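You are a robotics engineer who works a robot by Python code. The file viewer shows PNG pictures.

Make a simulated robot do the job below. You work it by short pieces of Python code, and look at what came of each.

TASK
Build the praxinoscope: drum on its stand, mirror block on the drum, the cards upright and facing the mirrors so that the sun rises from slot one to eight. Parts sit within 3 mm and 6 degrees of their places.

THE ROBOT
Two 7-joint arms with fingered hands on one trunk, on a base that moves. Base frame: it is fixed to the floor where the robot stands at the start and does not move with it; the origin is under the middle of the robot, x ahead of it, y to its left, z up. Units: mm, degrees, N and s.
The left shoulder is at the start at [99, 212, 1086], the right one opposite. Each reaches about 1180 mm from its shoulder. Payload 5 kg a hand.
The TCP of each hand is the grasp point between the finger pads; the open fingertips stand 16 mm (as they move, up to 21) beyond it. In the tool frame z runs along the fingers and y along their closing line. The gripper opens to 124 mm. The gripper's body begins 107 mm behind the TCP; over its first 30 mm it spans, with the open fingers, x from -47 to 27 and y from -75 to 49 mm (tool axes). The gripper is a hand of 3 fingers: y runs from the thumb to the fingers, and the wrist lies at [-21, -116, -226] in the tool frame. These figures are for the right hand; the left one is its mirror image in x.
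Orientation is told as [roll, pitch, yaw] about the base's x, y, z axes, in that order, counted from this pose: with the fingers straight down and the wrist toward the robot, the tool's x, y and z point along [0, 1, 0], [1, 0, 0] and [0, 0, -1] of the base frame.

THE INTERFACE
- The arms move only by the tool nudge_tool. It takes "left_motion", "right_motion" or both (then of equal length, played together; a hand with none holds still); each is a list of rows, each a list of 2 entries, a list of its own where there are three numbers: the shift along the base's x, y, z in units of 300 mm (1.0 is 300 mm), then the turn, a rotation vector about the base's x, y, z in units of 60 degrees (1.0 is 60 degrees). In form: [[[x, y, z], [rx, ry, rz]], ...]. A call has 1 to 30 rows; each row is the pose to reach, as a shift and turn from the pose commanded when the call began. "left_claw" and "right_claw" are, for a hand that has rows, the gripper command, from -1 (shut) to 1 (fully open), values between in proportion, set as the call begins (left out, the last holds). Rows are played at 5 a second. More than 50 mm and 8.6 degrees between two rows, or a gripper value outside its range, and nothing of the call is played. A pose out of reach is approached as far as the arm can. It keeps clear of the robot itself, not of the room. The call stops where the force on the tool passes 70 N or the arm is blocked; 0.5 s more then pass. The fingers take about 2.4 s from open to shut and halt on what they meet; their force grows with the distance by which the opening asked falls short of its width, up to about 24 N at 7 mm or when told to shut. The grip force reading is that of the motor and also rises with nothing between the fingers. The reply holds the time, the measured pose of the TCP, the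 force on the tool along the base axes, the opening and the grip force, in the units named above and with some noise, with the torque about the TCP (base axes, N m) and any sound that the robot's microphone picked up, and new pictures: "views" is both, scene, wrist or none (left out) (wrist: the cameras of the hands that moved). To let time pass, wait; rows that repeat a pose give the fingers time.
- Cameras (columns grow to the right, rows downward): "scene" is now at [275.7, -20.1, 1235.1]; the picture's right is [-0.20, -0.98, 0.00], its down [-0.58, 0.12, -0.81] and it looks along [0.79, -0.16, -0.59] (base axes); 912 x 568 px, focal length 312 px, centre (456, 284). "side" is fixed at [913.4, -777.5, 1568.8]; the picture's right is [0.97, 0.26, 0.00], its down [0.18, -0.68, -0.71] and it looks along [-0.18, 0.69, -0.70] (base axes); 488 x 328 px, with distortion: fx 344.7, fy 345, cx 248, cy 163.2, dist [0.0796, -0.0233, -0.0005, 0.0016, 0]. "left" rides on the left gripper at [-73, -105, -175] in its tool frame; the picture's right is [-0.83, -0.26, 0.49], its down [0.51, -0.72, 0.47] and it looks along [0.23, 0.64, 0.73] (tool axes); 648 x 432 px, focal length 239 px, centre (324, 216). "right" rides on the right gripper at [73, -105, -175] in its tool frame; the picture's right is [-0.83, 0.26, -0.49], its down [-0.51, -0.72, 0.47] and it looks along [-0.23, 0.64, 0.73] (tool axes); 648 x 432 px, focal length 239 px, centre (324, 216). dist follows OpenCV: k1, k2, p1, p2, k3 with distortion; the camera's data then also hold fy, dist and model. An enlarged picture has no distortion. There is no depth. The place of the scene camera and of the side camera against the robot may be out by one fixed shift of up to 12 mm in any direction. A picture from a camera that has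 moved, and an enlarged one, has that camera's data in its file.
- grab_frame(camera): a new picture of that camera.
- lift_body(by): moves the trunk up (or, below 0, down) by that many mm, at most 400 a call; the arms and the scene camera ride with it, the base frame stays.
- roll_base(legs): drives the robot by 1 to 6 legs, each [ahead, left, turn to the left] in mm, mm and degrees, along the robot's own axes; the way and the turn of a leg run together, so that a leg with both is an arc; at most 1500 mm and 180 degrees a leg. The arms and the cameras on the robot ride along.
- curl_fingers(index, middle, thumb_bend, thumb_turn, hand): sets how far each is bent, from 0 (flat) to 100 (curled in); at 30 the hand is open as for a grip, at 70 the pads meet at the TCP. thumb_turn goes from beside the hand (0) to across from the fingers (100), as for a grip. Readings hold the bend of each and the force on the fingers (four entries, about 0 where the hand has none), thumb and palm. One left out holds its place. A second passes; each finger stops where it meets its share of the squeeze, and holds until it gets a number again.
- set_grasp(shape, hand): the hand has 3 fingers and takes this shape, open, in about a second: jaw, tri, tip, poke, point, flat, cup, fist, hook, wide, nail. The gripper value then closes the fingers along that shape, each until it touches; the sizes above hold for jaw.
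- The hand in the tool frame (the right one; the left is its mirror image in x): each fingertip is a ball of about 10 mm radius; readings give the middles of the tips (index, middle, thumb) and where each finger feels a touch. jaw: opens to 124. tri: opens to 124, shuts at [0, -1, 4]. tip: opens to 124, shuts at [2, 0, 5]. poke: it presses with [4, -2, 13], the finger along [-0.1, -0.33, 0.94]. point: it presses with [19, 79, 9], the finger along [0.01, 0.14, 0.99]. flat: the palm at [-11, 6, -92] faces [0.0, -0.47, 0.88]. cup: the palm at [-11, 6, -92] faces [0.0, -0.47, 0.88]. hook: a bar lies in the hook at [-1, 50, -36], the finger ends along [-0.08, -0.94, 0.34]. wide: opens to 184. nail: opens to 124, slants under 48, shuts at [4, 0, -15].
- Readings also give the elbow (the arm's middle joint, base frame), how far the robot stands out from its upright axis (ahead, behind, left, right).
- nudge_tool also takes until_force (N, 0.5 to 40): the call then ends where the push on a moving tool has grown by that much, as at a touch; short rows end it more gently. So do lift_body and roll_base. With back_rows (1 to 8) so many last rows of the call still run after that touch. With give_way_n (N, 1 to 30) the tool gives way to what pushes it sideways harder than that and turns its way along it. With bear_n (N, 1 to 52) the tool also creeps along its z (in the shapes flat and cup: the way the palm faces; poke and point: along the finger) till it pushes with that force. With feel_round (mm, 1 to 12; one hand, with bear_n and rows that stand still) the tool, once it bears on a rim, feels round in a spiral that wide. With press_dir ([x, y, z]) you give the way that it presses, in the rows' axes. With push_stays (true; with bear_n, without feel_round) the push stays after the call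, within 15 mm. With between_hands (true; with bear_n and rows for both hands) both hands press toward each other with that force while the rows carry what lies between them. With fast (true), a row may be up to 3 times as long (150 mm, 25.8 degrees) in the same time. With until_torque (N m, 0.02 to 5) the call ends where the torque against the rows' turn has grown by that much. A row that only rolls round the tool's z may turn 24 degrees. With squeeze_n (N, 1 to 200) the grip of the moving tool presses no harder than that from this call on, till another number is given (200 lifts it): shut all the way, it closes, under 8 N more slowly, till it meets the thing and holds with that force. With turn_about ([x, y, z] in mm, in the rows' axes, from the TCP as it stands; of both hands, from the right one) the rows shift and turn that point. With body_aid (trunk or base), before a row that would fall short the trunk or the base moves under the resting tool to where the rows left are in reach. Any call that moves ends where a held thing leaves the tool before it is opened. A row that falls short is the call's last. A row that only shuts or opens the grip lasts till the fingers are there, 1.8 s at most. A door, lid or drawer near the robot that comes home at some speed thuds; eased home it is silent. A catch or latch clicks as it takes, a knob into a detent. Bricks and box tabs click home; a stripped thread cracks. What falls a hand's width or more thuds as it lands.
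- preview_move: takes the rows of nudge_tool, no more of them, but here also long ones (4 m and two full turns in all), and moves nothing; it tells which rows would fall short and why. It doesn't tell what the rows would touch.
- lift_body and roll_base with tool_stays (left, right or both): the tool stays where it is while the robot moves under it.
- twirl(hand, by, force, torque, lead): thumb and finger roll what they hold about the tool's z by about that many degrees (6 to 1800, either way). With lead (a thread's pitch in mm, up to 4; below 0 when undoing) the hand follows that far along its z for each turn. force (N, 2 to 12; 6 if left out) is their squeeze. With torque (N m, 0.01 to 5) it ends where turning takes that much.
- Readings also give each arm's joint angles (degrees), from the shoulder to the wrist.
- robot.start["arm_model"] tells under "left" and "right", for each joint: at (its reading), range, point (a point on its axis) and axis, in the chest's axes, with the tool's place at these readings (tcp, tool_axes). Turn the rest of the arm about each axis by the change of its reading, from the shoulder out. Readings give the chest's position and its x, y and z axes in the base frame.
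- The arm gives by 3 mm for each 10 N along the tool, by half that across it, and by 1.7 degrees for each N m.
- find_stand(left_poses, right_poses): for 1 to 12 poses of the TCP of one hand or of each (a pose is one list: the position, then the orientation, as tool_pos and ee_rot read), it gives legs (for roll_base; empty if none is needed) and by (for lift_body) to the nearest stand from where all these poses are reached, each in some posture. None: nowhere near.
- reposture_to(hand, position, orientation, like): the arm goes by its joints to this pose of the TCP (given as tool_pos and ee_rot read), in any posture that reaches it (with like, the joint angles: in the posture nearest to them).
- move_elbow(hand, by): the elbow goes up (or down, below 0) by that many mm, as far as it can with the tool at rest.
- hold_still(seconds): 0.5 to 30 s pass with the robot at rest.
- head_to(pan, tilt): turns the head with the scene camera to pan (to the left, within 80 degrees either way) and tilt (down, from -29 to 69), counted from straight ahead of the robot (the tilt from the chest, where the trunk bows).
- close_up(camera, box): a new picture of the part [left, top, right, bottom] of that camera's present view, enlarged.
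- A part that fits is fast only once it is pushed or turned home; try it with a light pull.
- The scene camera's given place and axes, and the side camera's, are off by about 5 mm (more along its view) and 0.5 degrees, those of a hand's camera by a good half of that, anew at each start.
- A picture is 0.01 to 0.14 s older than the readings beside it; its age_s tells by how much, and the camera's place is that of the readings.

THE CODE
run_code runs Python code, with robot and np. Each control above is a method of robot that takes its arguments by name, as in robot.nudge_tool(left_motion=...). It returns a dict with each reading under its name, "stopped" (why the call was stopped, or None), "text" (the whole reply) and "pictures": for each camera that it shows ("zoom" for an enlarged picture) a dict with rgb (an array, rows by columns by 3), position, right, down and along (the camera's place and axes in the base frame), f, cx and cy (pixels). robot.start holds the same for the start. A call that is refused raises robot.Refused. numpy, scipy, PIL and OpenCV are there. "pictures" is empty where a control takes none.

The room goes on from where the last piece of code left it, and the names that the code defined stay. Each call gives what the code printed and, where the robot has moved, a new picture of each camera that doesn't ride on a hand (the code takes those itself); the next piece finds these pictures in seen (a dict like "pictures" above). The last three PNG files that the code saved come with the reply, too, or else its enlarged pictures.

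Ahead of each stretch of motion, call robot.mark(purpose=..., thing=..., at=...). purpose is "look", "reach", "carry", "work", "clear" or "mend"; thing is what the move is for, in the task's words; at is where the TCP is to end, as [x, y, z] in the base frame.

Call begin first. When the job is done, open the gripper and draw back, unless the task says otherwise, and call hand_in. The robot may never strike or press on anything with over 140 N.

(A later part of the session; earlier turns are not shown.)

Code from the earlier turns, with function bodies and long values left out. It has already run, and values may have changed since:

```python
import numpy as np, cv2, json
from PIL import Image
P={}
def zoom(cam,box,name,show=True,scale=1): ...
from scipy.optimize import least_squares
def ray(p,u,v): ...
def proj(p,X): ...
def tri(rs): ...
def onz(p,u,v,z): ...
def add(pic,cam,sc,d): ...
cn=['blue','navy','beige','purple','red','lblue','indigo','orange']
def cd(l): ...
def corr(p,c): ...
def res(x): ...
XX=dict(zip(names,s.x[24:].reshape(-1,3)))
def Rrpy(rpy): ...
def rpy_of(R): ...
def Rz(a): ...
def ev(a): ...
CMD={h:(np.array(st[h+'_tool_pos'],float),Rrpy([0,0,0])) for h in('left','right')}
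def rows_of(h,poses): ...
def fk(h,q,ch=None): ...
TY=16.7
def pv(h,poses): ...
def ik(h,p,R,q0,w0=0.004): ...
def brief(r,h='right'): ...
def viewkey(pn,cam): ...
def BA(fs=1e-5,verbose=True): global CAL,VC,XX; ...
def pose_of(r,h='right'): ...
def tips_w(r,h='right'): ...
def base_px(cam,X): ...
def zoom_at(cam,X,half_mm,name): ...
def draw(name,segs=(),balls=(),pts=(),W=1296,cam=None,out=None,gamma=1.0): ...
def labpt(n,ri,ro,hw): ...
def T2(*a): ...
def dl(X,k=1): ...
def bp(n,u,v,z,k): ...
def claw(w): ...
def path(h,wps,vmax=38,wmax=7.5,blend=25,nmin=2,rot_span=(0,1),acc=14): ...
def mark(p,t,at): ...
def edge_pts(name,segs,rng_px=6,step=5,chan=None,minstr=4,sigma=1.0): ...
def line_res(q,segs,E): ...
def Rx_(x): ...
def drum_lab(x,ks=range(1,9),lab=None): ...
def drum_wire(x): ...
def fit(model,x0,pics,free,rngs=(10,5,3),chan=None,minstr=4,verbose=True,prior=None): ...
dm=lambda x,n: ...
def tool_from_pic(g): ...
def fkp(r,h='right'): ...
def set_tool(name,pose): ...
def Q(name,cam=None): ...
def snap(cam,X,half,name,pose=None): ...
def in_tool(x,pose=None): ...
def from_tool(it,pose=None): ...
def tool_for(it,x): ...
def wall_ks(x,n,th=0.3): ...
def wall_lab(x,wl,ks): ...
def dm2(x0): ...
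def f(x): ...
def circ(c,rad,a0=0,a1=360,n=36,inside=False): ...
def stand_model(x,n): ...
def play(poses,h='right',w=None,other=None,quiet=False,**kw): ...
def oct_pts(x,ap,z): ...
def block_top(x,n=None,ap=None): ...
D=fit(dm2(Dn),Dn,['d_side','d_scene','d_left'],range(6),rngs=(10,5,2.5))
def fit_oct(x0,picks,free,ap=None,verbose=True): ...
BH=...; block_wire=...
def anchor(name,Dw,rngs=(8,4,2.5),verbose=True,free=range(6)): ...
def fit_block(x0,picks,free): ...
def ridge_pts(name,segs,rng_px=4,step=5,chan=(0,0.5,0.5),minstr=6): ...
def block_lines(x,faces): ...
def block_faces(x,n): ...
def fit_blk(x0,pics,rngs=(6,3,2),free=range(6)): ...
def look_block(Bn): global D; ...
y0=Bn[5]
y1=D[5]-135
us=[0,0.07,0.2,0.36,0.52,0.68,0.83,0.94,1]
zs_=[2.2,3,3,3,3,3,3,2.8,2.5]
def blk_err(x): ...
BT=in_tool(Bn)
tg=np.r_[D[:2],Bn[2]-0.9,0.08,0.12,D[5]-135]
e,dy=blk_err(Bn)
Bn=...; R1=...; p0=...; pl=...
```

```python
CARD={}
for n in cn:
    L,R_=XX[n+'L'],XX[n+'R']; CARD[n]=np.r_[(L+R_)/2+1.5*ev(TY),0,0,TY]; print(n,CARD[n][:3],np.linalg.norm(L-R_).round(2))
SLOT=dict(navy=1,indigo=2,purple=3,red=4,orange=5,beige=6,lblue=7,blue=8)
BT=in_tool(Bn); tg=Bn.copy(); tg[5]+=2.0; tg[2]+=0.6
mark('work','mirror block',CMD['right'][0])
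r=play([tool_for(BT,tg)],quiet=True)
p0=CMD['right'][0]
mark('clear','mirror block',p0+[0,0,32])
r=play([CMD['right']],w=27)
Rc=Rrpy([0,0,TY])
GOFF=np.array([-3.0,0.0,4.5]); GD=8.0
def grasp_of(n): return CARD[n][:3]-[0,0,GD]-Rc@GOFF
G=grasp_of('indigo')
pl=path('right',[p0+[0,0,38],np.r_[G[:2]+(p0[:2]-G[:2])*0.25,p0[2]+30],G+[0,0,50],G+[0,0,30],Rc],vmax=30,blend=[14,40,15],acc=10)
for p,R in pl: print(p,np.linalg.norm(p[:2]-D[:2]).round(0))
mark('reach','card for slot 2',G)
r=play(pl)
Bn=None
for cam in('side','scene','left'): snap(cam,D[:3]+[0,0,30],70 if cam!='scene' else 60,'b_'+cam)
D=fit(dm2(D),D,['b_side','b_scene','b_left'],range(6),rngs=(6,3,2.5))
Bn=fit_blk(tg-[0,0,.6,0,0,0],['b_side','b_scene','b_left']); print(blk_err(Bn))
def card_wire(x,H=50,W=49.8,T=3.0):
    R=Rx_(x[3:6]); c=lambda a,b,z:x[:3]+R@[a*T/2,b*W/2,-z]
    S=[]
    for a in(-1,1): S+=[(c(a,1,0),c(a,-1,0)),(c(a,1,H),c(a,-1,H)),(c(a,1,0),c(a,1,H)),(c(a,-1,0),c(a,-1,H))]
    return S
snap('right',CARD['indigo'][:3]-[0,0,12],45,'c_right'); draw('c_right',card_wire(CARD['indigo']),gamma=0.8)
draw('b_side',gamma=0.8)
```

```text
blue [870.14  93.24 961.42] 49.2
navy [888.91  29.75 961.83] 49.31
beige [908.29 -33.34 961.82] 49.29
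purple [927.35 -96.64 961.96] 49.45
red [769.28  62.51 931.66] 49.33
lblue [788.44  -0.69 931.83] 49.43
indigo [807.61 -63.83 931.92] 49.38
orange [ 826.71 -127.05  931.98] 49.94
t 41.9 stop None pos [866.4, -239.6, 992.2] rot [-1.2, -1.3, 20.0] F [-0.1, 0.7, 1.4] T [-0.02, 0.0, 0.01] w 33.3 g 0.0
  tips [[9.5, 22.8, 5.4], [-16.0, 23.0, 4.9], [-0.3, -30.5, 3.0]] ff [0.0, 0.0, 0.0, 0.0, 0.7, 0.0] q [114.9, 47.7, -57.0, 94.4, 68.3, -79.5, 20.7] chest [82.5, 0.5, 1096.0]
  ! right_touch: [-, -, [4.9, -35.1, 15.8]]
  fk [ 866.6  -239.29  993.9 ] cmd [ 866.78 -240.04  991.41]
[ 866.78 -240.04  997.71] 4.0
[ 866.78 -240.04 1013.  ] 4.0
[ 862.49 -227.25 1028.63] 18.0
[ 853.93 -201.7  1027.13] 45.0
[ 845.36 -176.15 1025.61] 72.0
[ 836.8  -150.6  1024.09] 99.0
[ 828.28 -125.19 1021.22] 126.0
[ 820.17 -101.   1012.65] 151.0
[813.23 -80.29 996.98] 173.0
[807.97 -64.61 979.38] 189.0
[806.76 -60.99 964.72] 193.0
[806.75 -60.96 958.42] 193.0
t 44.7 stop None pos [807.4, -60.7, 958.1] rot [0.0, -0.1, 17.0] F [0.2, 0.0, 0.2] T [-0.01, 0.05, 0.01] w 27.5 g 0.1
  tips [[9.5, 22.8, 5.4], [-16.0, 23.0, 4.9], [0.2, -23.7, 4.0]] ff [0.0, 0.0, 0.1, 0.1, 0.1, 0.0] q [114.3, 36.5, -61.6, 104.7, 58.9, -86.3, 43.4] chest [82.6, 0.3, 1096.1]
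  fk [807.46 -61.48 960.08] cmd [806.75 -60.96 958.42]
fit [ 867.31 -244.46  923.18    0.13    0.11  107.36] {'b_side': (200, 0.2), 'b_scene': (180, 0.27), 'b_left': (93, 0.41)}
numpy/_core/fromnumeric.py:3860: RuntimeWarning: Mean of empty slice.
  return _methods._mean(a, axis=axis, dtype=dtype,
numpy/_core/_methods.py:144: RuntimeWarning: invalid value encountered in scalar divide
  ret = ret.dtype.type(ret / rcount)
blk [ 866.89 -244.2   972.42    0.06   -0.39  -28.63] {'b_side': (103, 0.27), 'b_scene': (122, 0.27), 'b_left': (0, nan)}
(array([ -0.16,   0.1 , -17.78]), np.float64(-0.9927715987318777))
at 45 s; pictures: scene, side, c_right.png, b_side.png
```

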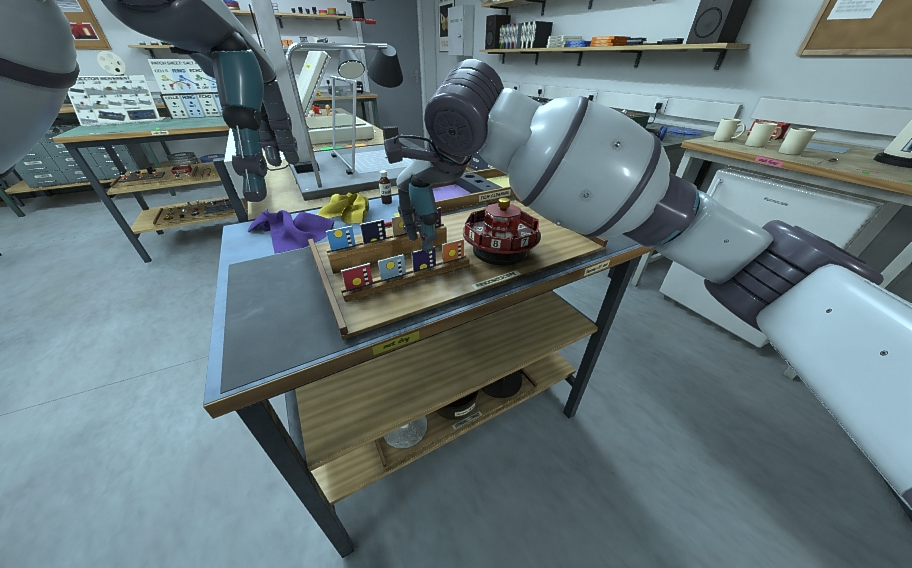

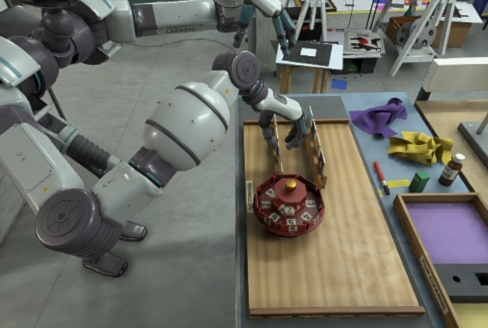

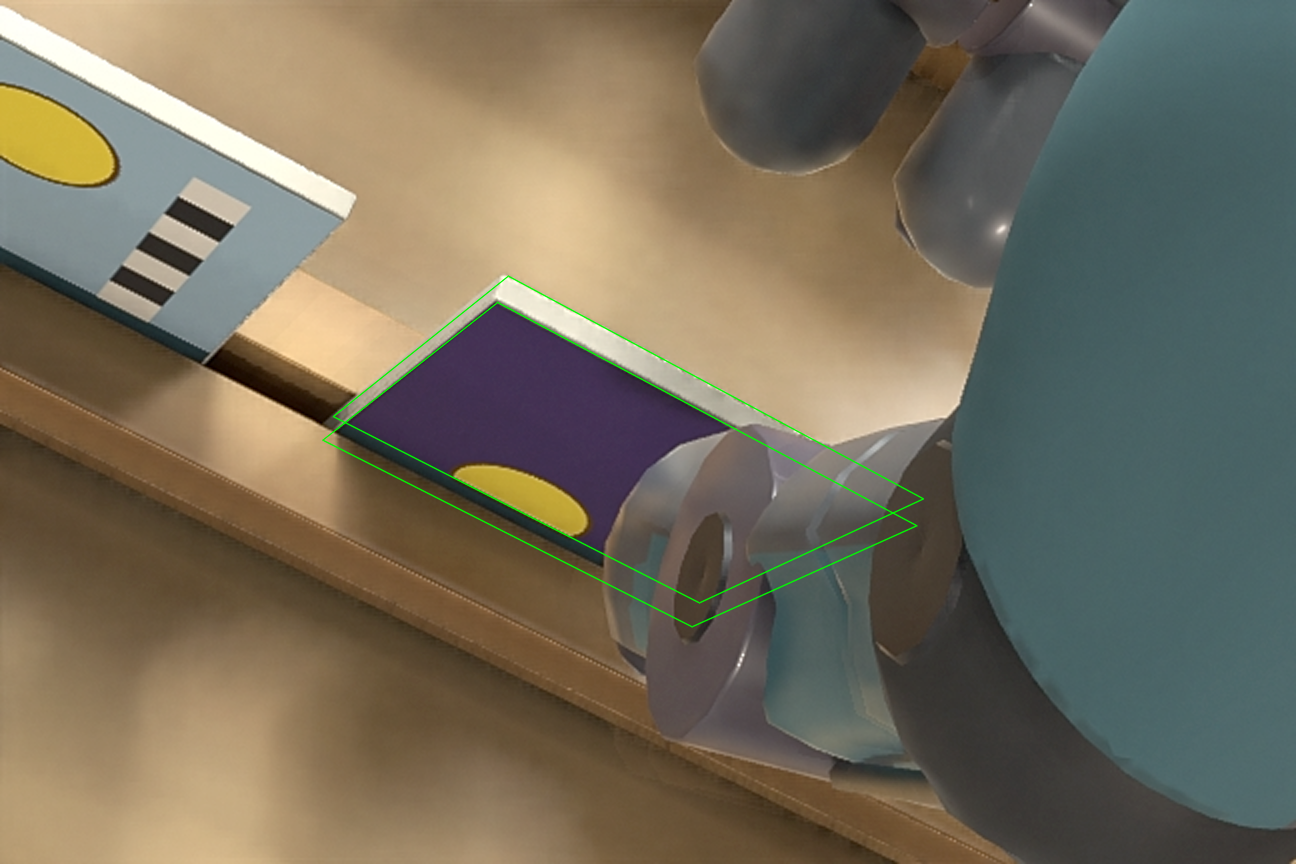

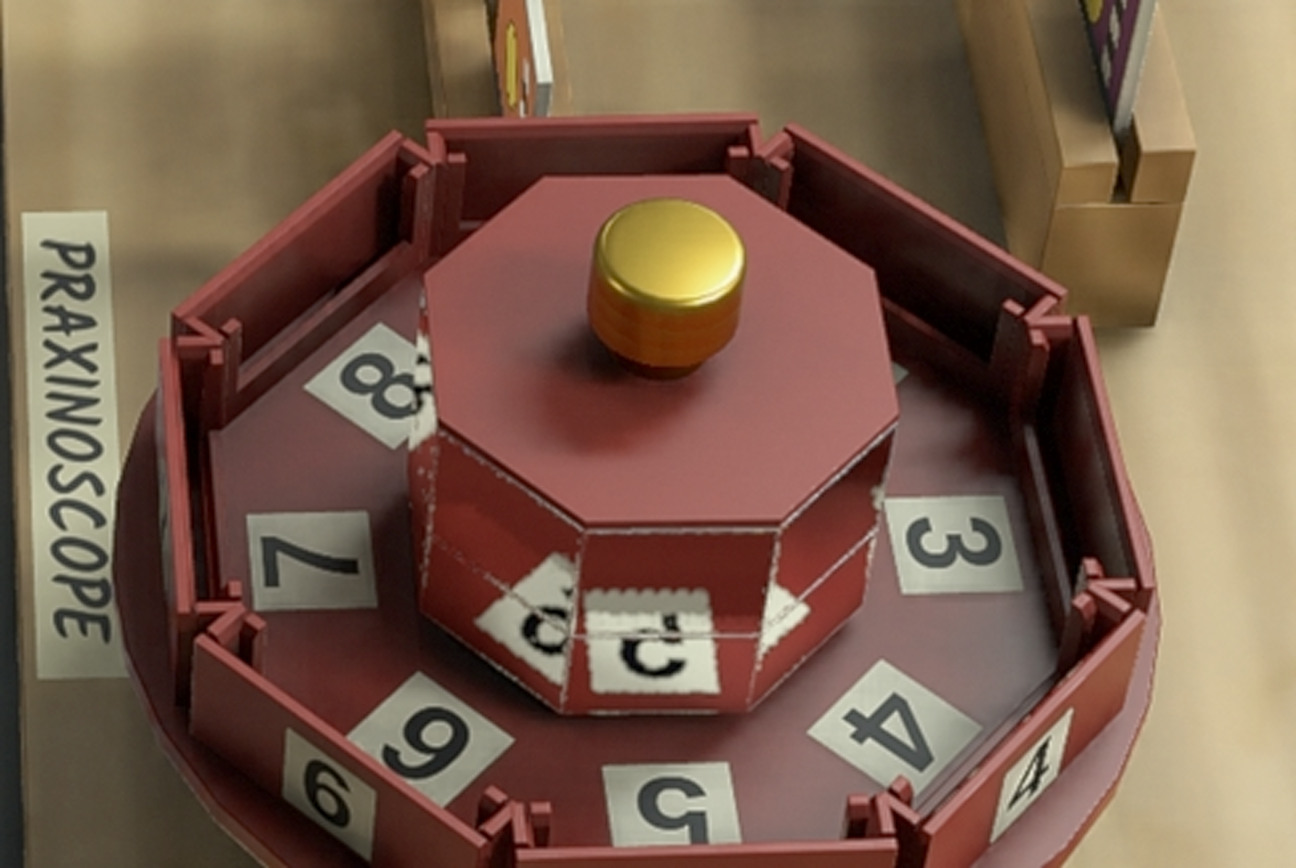

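```python
GOFF=np.array([-3.0,-0.5,4.5])
G=grasp_of('indigo')
r=play(path('right',[G,Rc],vmax=10,acc=5),w=17)
r=play([CMD['right']],w=0,squeeze_n=14)
C0=CARD['indigo']
snap('right',C0[:3]-[0,0,12],45,'c_right'); draw('c_right',card_wire(C0),gamma=0.8)
snap('side',C0[:3]+[0,0,5],45,'c_side'); draw('c_side',card_wire(C0),gamma=0.7)
snap('scene',C0[:3]+[0,0,5],45,'c_scene'); draw('c_scene',card_wire(C0),gamma=0.7)
```

```text
t 46.1 stop None pos [807.4, -61.0, 928.2] rot [0.2, -0.1, 16.8] F [0.6, -0.1, 0.1] T [-0.02, 0.01, -0.01] w 16.7 g 0.1
  tips [[9.4, 18.2, 5.9], [-16.1, 17.6, 5.0], [-0.1, -19.6, 3.7]] ff [0.0, 0.0, 0.0, 0.1, 0.0, 0.0] q [112.4, 37.1, -63.1, 105.5, 57.1, -84.2, 44.3] chest [82.5, 0.5, 1096.1]
  fk [806.58 -60.02 929.07] cmd [807.23 -60.81 928.42]
t 47.4 stop None pos [807.3, -61.1, 928.1] rot [0.2, -0.1, 16.8] F [-1.4, 1.5, -0.5] T [-0.01, 0.0, 0.04] w 0.1 g 14.0
  tips [[9.2, 9.0, 3.9], [-15.9, 9.0, 5.5], [-0.1, -10.7, 5.0]] ff [3.9, 3.6, 0.1, 0.0, 8.6, 0.1] q [112.4, 37.1, -63.1, 105.5, 57.1, -84.3, 44.3] chest [82.5, 0.5, 1096.1]
  ! right_touch: [[9.1, 2.4, 3.6], [-15.2, 1.8, 3.8], [-0.4, -1.1, 5.0]]
  fk [806.41 -60.38 928.9 ] cmd [807.23 -60.81 928.42]
at 47 s; pictures: scene, side, c_right.png, c_side.png, c_scene.png
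```

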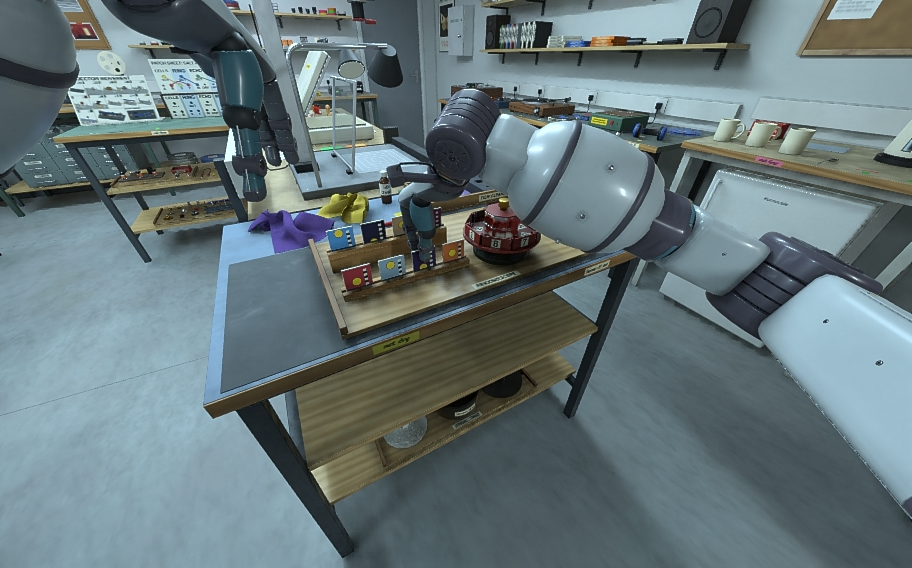

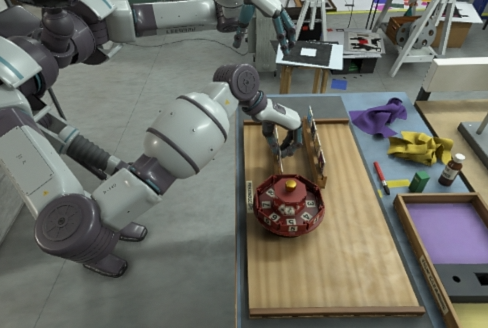

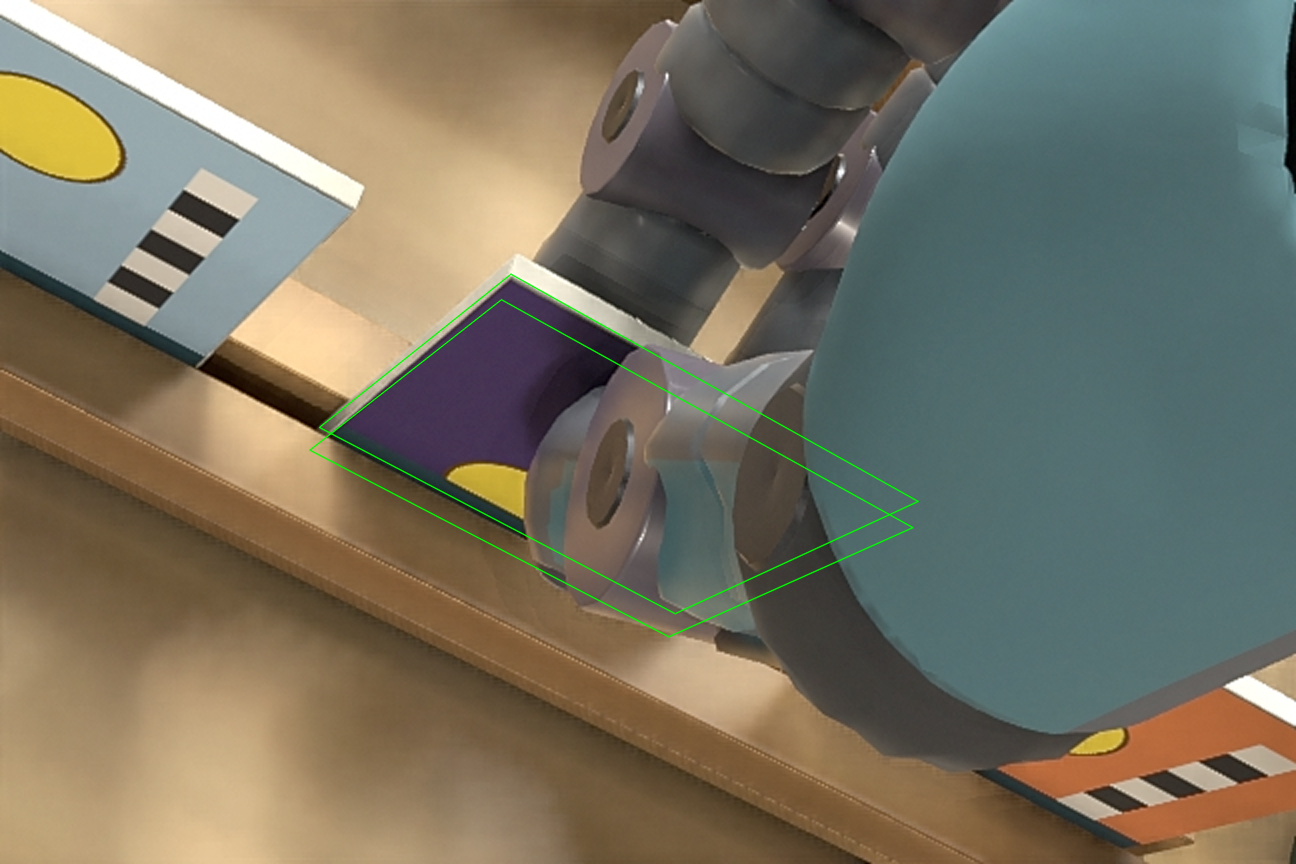

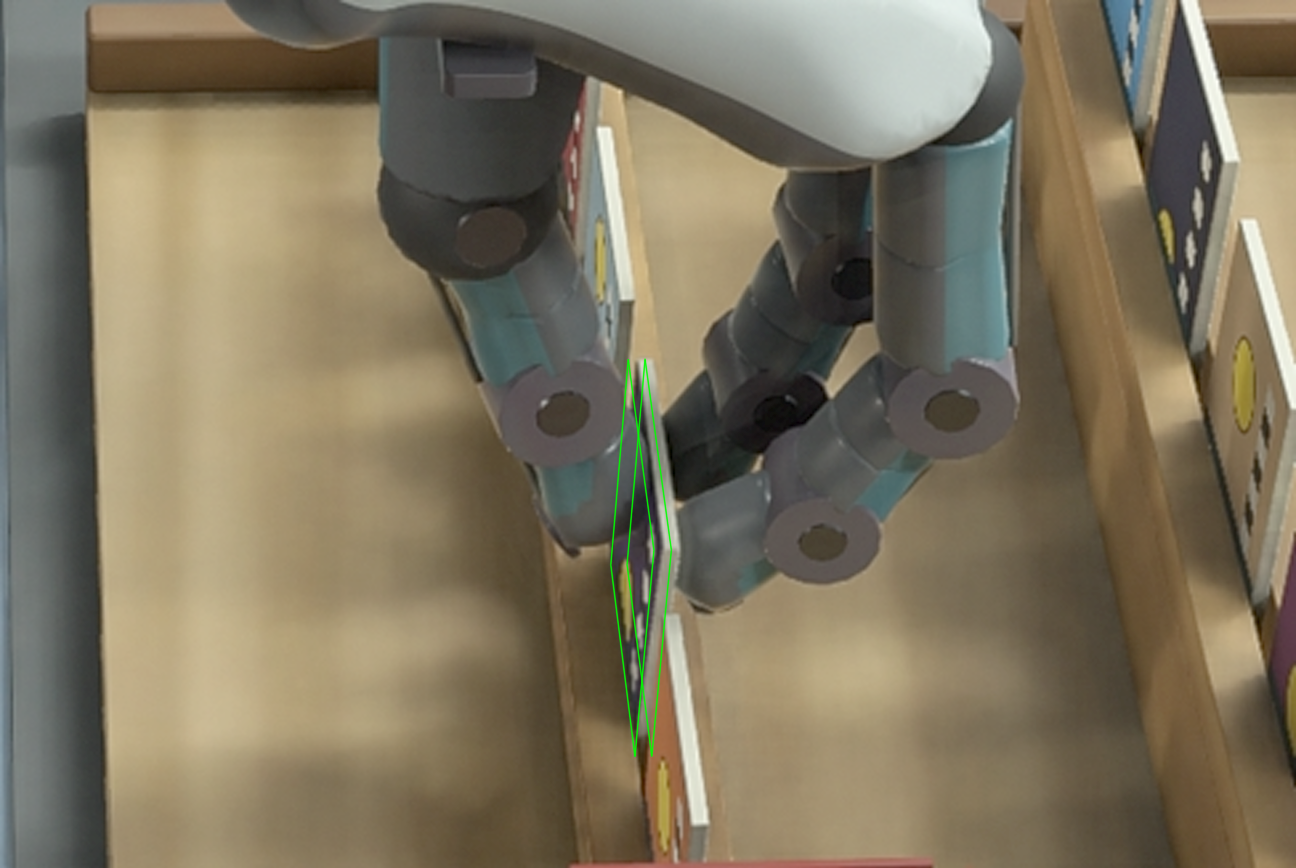

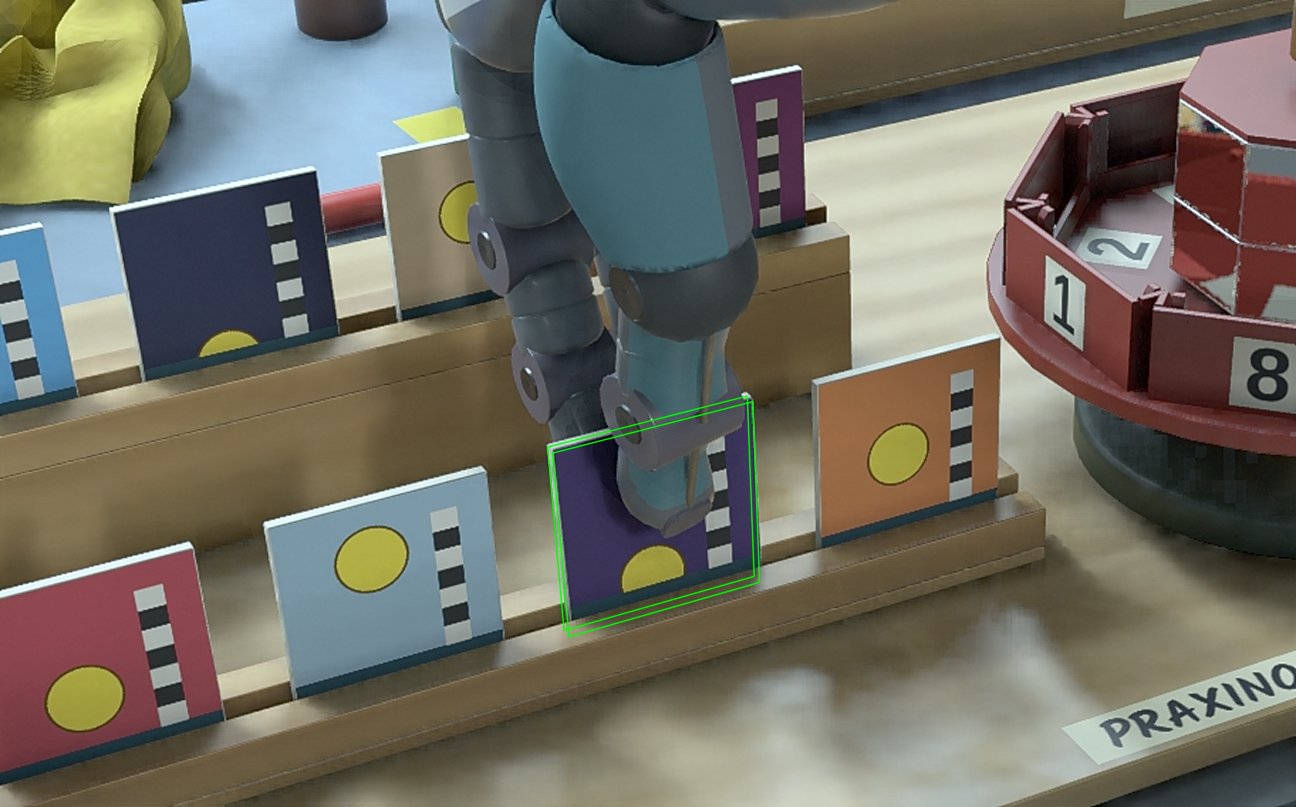

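```python
def ortho(name,Dw,k,z,rr=(62,82),ll=(-36,36),s=16):
    q=Q(name); R=Rx_(Dw[3:6]); a=-(k-1)*45
    L,Rr=np.meshgrid(np.arange(ll[1],ll[0],-1/s),np.arange(rr[1],rr[0],-1/s))
    X=Dw[:3]+(Rr[...,None]*ev(a)+L[...,None]*ev(a+90)+[0,0,z])@R.T
    uv=proj(q,X.reshape(-1,3)).reshape(*L.shape,2).astype(np.float32)-.5
    im=cv2.remap(P[name]['rgb'],uv[...,0],uv[...,1],cv2.INTER_CUBIC); im=(255*(im/255.)**0.65).astype(np.uint8).copy()
    for r_ in range(rr[0],rr[1],2):
        y=int((rr[1]-r_)*s); cv2.line(im,(0,y),(25,y),(0,255,0),1); cv2.line(im,(im.shape[1]//2-20,y),(im.shape[1]//2+20,y),(0,255,0),1); cv2.putText(im,str(r_),(im.shape[1]//2+24,y+4),0,.45,(0,255,0),1)
    for l in(-28,-27,-26,-25,25,26,27,28):
        x=int((ll[1]-l)*s); cv2.line(im,(x,0),(x,30),(0,255,255),1)
    return im
ims=[ortho('b_right',D,k,23) for k in(2,1,8)]
Image.fromarray(np.vstack(ims)).save('o1.png')
ims=[ortho('r1_drum',np.r_[1041.35,-332.23,878.2,0,0,16.88],k,23) for k in(5,6)]+[ortho('b_right',D,7,23)]
Image.fromarray(np.vstack(ims)).save('o2.png')
print(Q('b_right')['position'],[ (Rz(-D[5]+(k-1)*45)@(Q('b_right')['position']-D[:3])).round(0) for k in (2,1,8,7)])
```

```text
[ 744.38 -201.02 1158.37] [array([-19., 129., 235.]), array([ 78., 104., 235.]), array([129.,  19., 235.]), array([104., -78., 235.])]
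at 47 s; pictures: o1.png, o2.png
```

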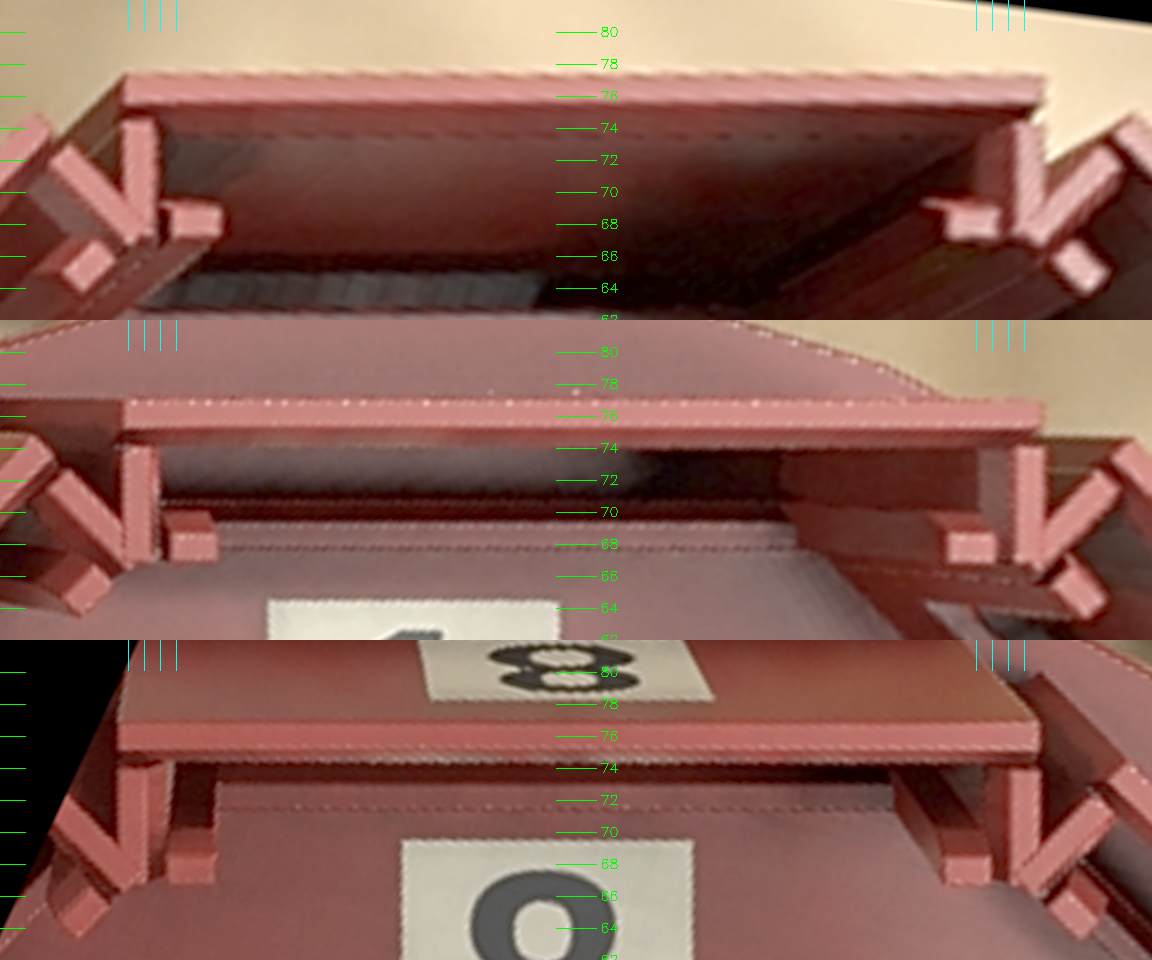

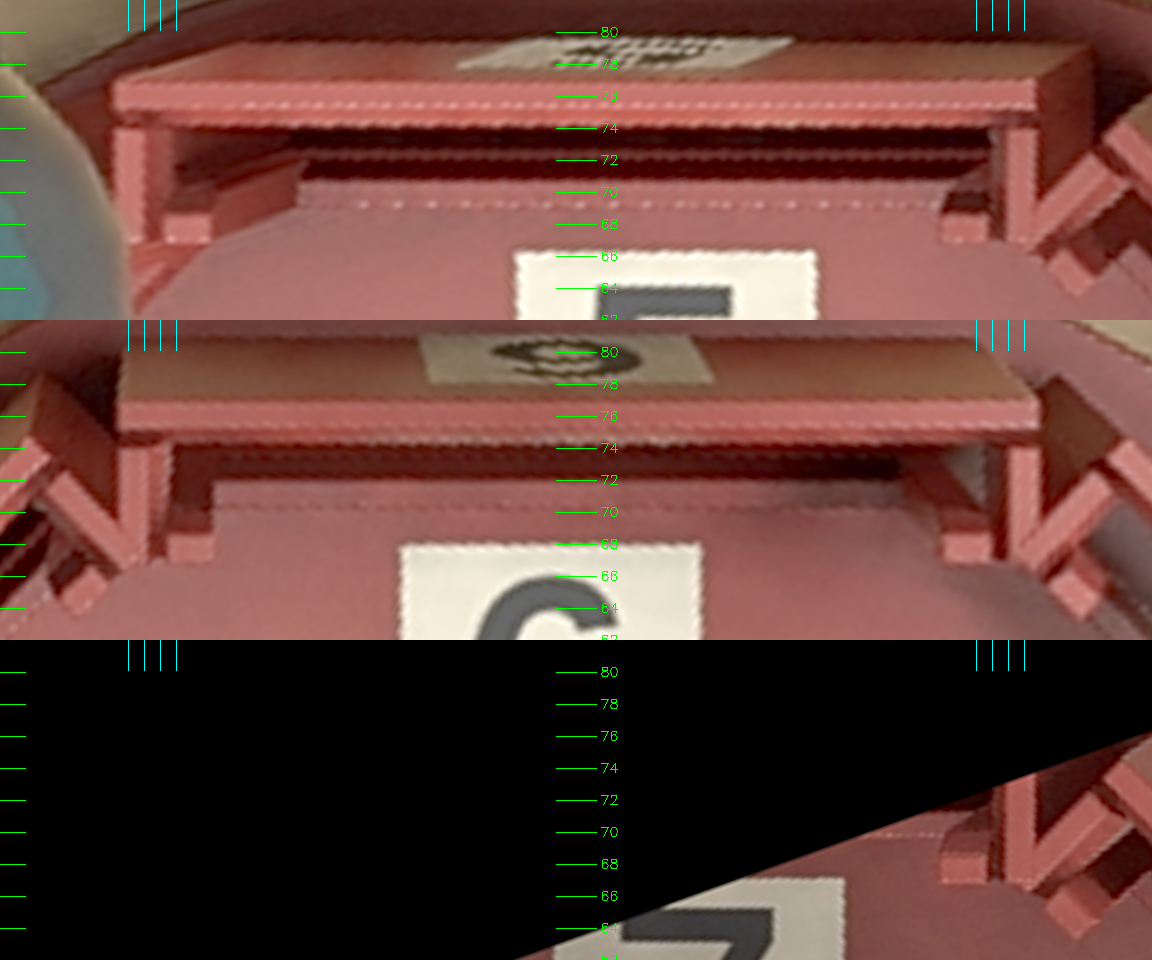

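```python
RS=72.0; WT=23.8; CH_=55.0
def slot_pose(k,above,Dw=None):
    """pose of the card's top centre with its lower edge 'above' mm over the drum's floor"""
    Dw=D if Dw is None else Dw; a=Dw[5]-(k-1)*45
    return np.r_[Dw[:3]+RS*ev(a)+[0,0,above+CH_],0,0,(a+180)%360-180]
Cn=C0.copy(); Cn[:3]+=1.5*ev(TY); CT_=in_tool(Cn); print(CT_[0])
p1,R1=tool_for(CT_,slot_pose(2,WT+9)); p0=CMD['right'][0]
zt=p1[2]+5
pl=path('right',[np.r_[p0[:2],zt],np.r_[p1[:2],zt],p1,R1],vmax=28,blend=[50,30],acc=9,rot_span=(0.17,0.95))
for p,R in pl: print(p,'bottom',(p[2]-p0[2]+Cn[2]-55).round(0),'r',np.linalg.norm(p[:2]-D[:2]).round(0),rpy_of(R)[2].round(0))
mark('carry','card for slot 2',tool_for(CT_,slot_pose(2,0))[0])
r=play(pl)
Cn=from_tool(CT_)
for cam in('side','scene','left','right'): snap(cam,Cn[:3]-[0,0,42],55 if cam!='right' else 65,'c_'+cam)
for cam in('scene','left','right'): draw('c_'+cam,card_wire(Cn,H=55),gamma=0.8)
```

```text
[-3.   1.  -3.5]
[807.23 -60.81 934.3 ] bottom 883.0 r 193.0 17.0
[807.23 -60.81 948.58] bottom 897.0 r 193.0 17.0
[807.52 -61.19 971.24] bottom 920.0 r 193.0 18.0
[812.58 -67.88 995.66] bottom 944.0 r 185.0 25.0
[ 825.42  -84.84 1009.94] bottom 958.0 r 165.0 32.0
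[ 841.06 -105.5  1012.48] bottom 961.0 r 141.0 40.0
[ 856.83 -126.33 1012.48] bottom 961.0 r 119.0 47.0
[ 872.6  -147.16 1012.48] bottom 961.0 r 97.0 54.0
[ 886.28 -165.24 1012.26] bottom 961.0 r 81.0 60.0
[ 894.83 -176.53 1010.6 ] bottom 959.0 r 73.0 62.0
[ 897.59 -180.17 1007.48] bottom 956.0 r 71.0 62.0
t 50.1 stop None pos [898.5, -181.8, 1007.9] rot [-0.1, -0.1, 62.3] F [-0.4, 0.3, 0.5] T [0.01, 0.04, 0.03] w 0.1 g 13.5
  tips [[8.5, 9.2, 4.8], [-15.2, 9.1, 5.1], [0.5, -9.1, 4.3]] ff [8.0, 5.1, 0.0, 0.0, 13.1, 0.0] q [117.3, 35.8, -53.6, 73.2, 90.8, -84.4, -27.9] chest [83.8, 0.4, 1095.7]
  ! right_touch: [[8.3, 2.3, 4.3], [-15.0, 0.9, 4.8], [0.3, -0.8, 3.7]]
  fk [ 898.71 -180.4  1007.46] cmd [ 897.59 -180.17 1007.48]
at 50 s; pictures: scene, side, c_scene.png, c_left.png, c_right.png
```

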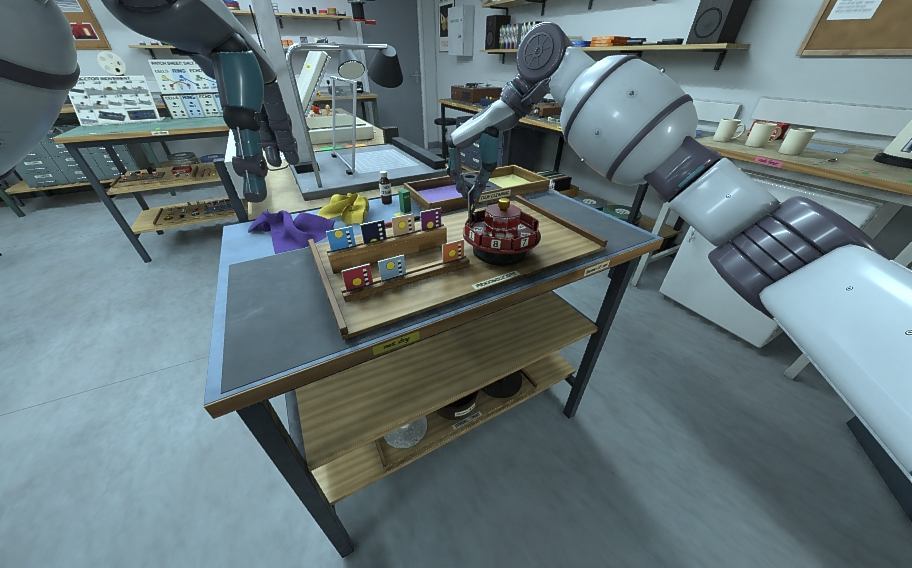

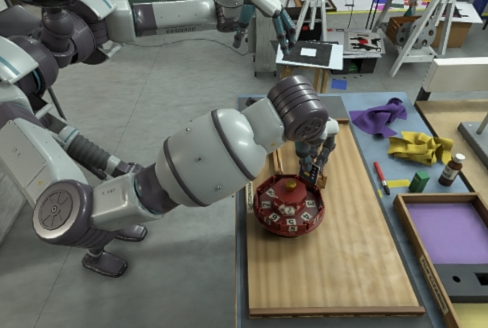

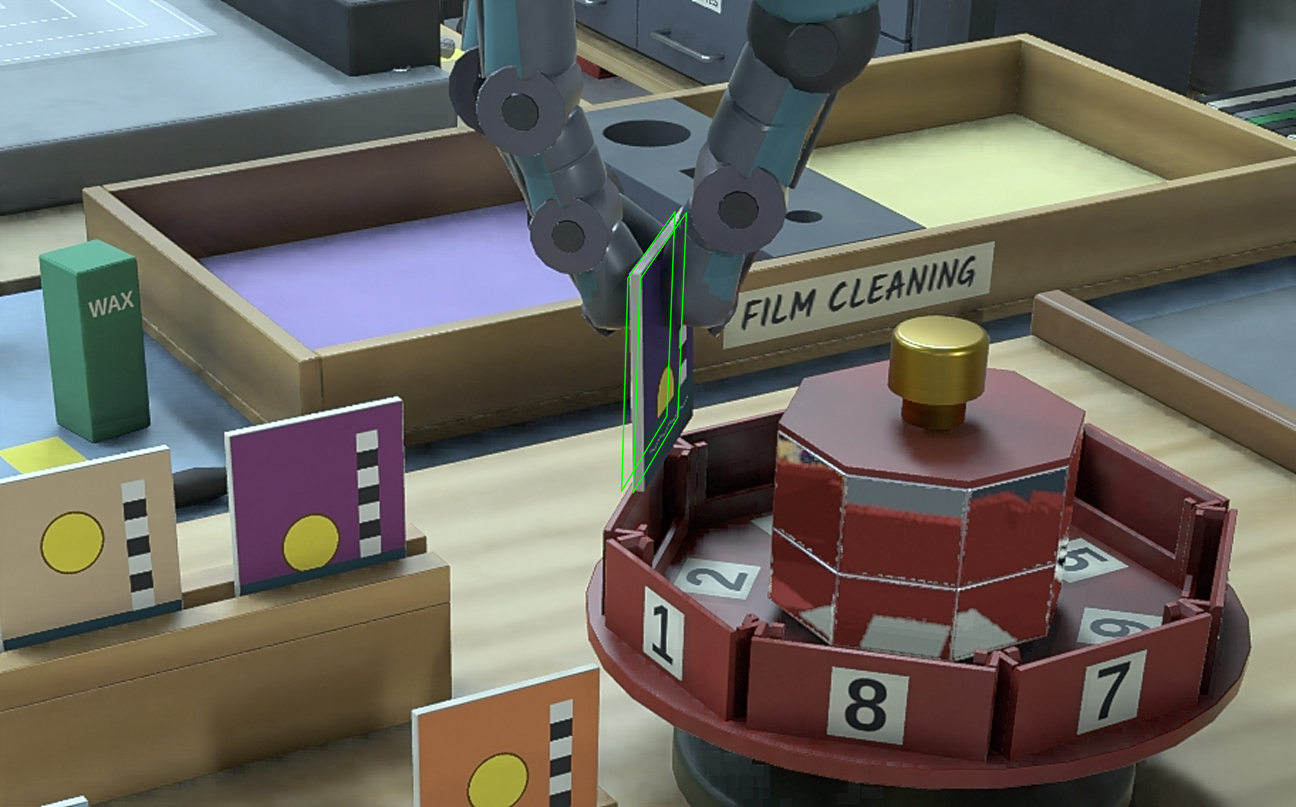

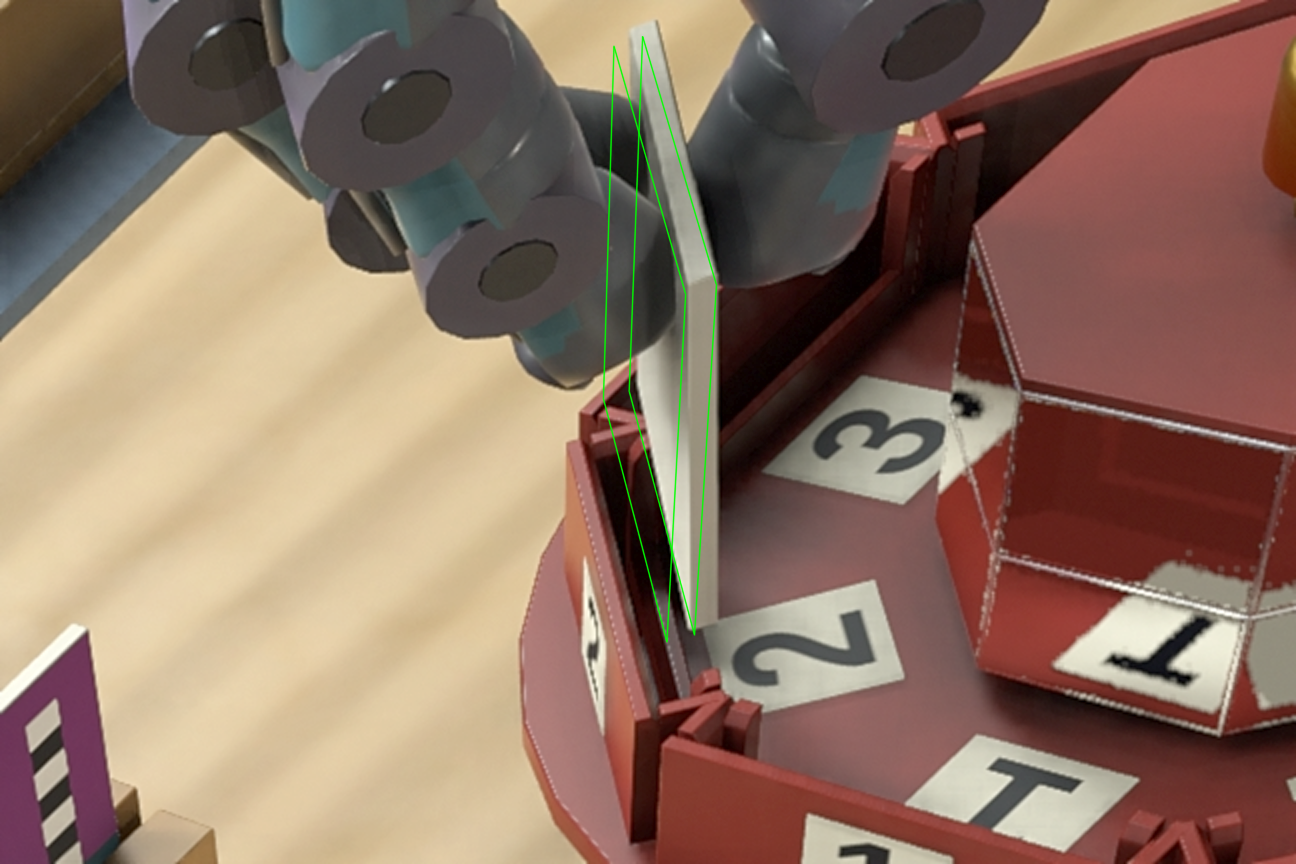

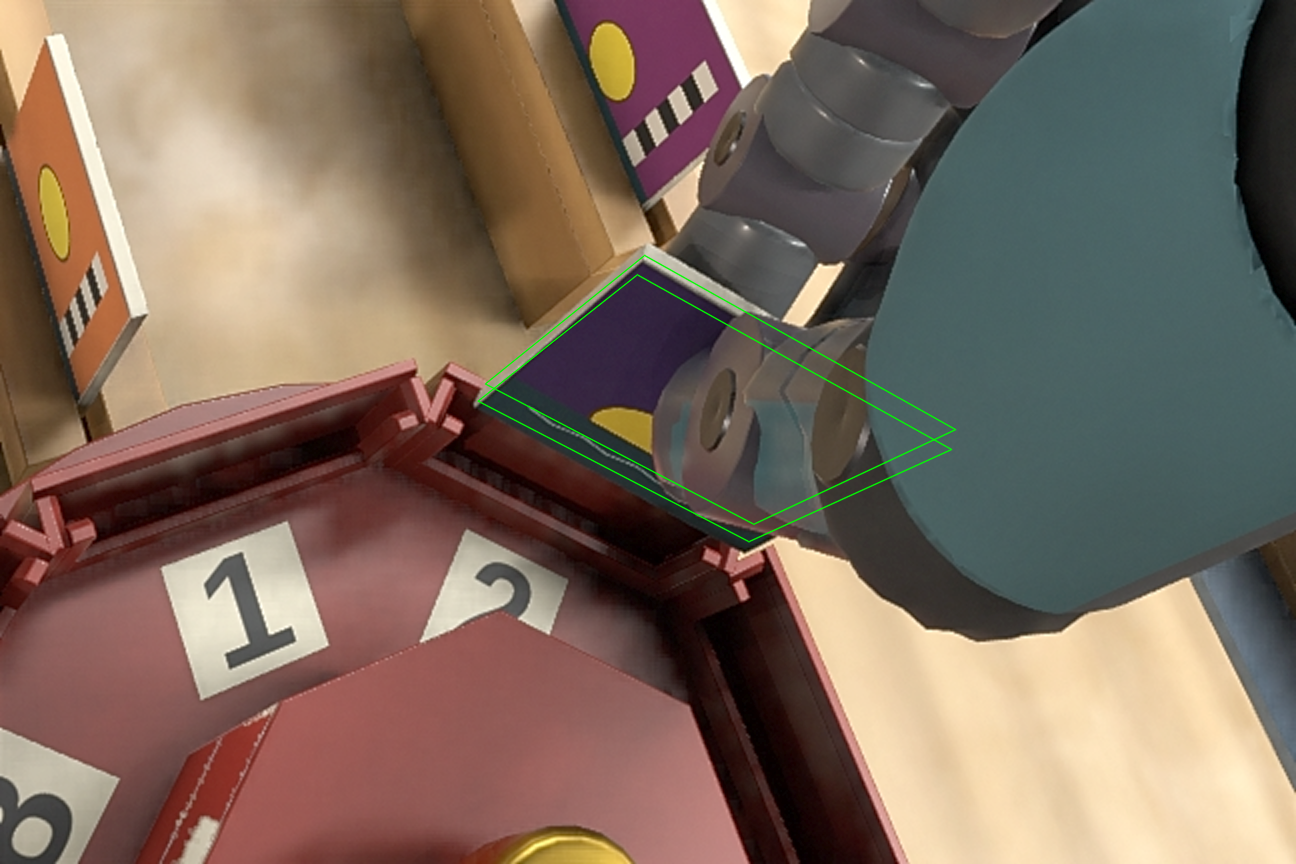

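```python
CW,CTH=49.6,2.9
def rect_card(name,x,s=6,H=56):
    q=Q(name); R=Rx_(x[3:6]); L,Z=np.meshgrid(np.arange(27,-27,-1/s)-.5/s,np.arange(-2,H,1/s)+.5/s)
    X=x[:3]+np.stack([-CTH/2+0*L,L,-Z],-1)@R.T; uv=proj(q,X.reshape(-1,3)).reshape(*L.shape,2).astype(np.float32)-.5
    return cv2.remap(P[name]['rgb'],uv[...,0],uv[...,1],cv2.INTER_CUBIC),L,Z
SUN={}; ims=[]
for n in sorted(cn,key=SLOT.get):
    x=CARD[n].copy(); vals=[]
    for pn in['cards0','r_cards','l_cards']:
        im,L,Z=rect_card(pn,x); f=im.astype(float)
        m=((f[...,0]+f[...,1])/2-f[...,2]>95)&(f[...,1]>0.8*f[...,0])&(np.abs(L)<22)&(Z<46)&(Z>.5)
        c=max(cv2.findContours(m.astype(np.uint8),cv2.RETR_EXTERNAL,cv2.CHAIN_APPROX_NONE)[0],key=len)[:,0]
        l,z=L[c[:,1],c[:,0]],Z[c[:,1],c[:,0]]; k=z<41
        s=least_squares(lambda p:np.hypot(l[k]-p[0],z[k]-p[1])-7.5,[l.mean(),z.min()+7.5],loss='soft_l1',f_scale=.2); vals.append(np.r_[s.x,np.median(s.fun)])
        if pn=='cards0': ims.append(im)
    SUN[n]=np.mean(vals,0); print(n,SLOT[n],np.array(vals).ravel())
Image.fromarray(np.vstack([np.hstack(ims[:4]),np.hstack(ims[4:])])).save('rc.png')
draw('c_side',card_wire(Cn,H=55),gamma=0.7)
```

```text
navy 1 [ 3.61 45.82  0.08  3.02 44.99  0.11  3.42 45.76  0.05]
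Traceback (most recent call last):
  File "code47", line 13, in <module>
    c=max(cv2.findContours(m.astype(np.uint8),cv2.RETR_EXTERNAL,cv2.CHAIN_APPROX_NONE)[0],key=len)[:,0]
      ~~~^^^^^^^^^^^^^^^^^^^^^^^^^^^^^^^^^^^^^^^^^^^^^^^^^^^^^^^^^^^^^^^^^^^^^^^^^^^^^^^^^^^^^^^^^
ValueError: max() iterable argument is empty
at 50 s; pictures: none, as the robot has not moved
```

```python
SUN={}; ims=[]
for n in sorted(cn,key=SLOT.get):
    x=CARD[n].copy(); vals=[]
    for pn in['cards0','r_cards','l_cards']:
        im,L,Z=rect_card(pn,x); f=im.astype(float)
        m=(f[...,1]-f[...,2]>70)&(f[...,1]>0.75*f[...,0])&(np.abs(L-3)<10)&(Z<46)&(Z>.5)
        cs=cv2.findContours(m.astype(np.uint8),cv2.RETR_EXTERNAL,cv2.CHAIN_APPROX_NONE)[0]
        if pn=='cards0': ims.append(im)
        if not len(cs): continue
        c=max(cs,key=len)[:,0]
        l,z=L[c[:,1],c[:,0]],Z[c[:,1],c[:,0]]; k=z<41.5
        s=least_squares(lambda p:np.hypot(l[k]-p[0],z[k]-p[1])-7.5,[l.mean(),z.min()+7.5],loss='soft_l1',f_scale=.2); vals.append(np.r_[s.x,np.median(s.fun)])
    SUN[n]=np.mean(vals,0); print(n,SLOT[n],np.array(vals).ravel())
Image.fromarray(np.vstack([np.hstack(ims[:4]),np.hstack(ims[4:])])).save('rc.png')
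draw('c_side',card_wire(Cn,H=55),gamma=0.7)
```

```text
navy 1 [ 3.36 45.05 -0.    2.87 44.7   0.11  3.56 45.19 -0.11]
indigo 2 [ 2.94 40.16 -0.07  3.03 40.05 -0.18  2.77 41.81 -0.37]
purple 3 [ 3.15 34.72  0.14  2.85 34.4   0.1   3.16 34.65 -0.16]
red 4 [ 3.33 29.98  0.15  3.03 29.21  0.03  3.68 29.56 -0.25]
orange 5 [ 2.84 24.75  0.11  2.92 24.7   0.08  2.8  25.09 -0.13]
beige 6 [ 3.21 19.94  0.36  2.89 19.51  0.4   3.29 19.72  0.69]
lblue 7 [ 3.19 14.81  0.26  3.1  14.37  0.24  3.5  14.79 -0.13]
blue 8 [ 3.37  9.75  0.3   3.02  9.08  0.27  3.51  9.3  -0.03]
at 50 s; pictures: rc.png, c_side.png
```

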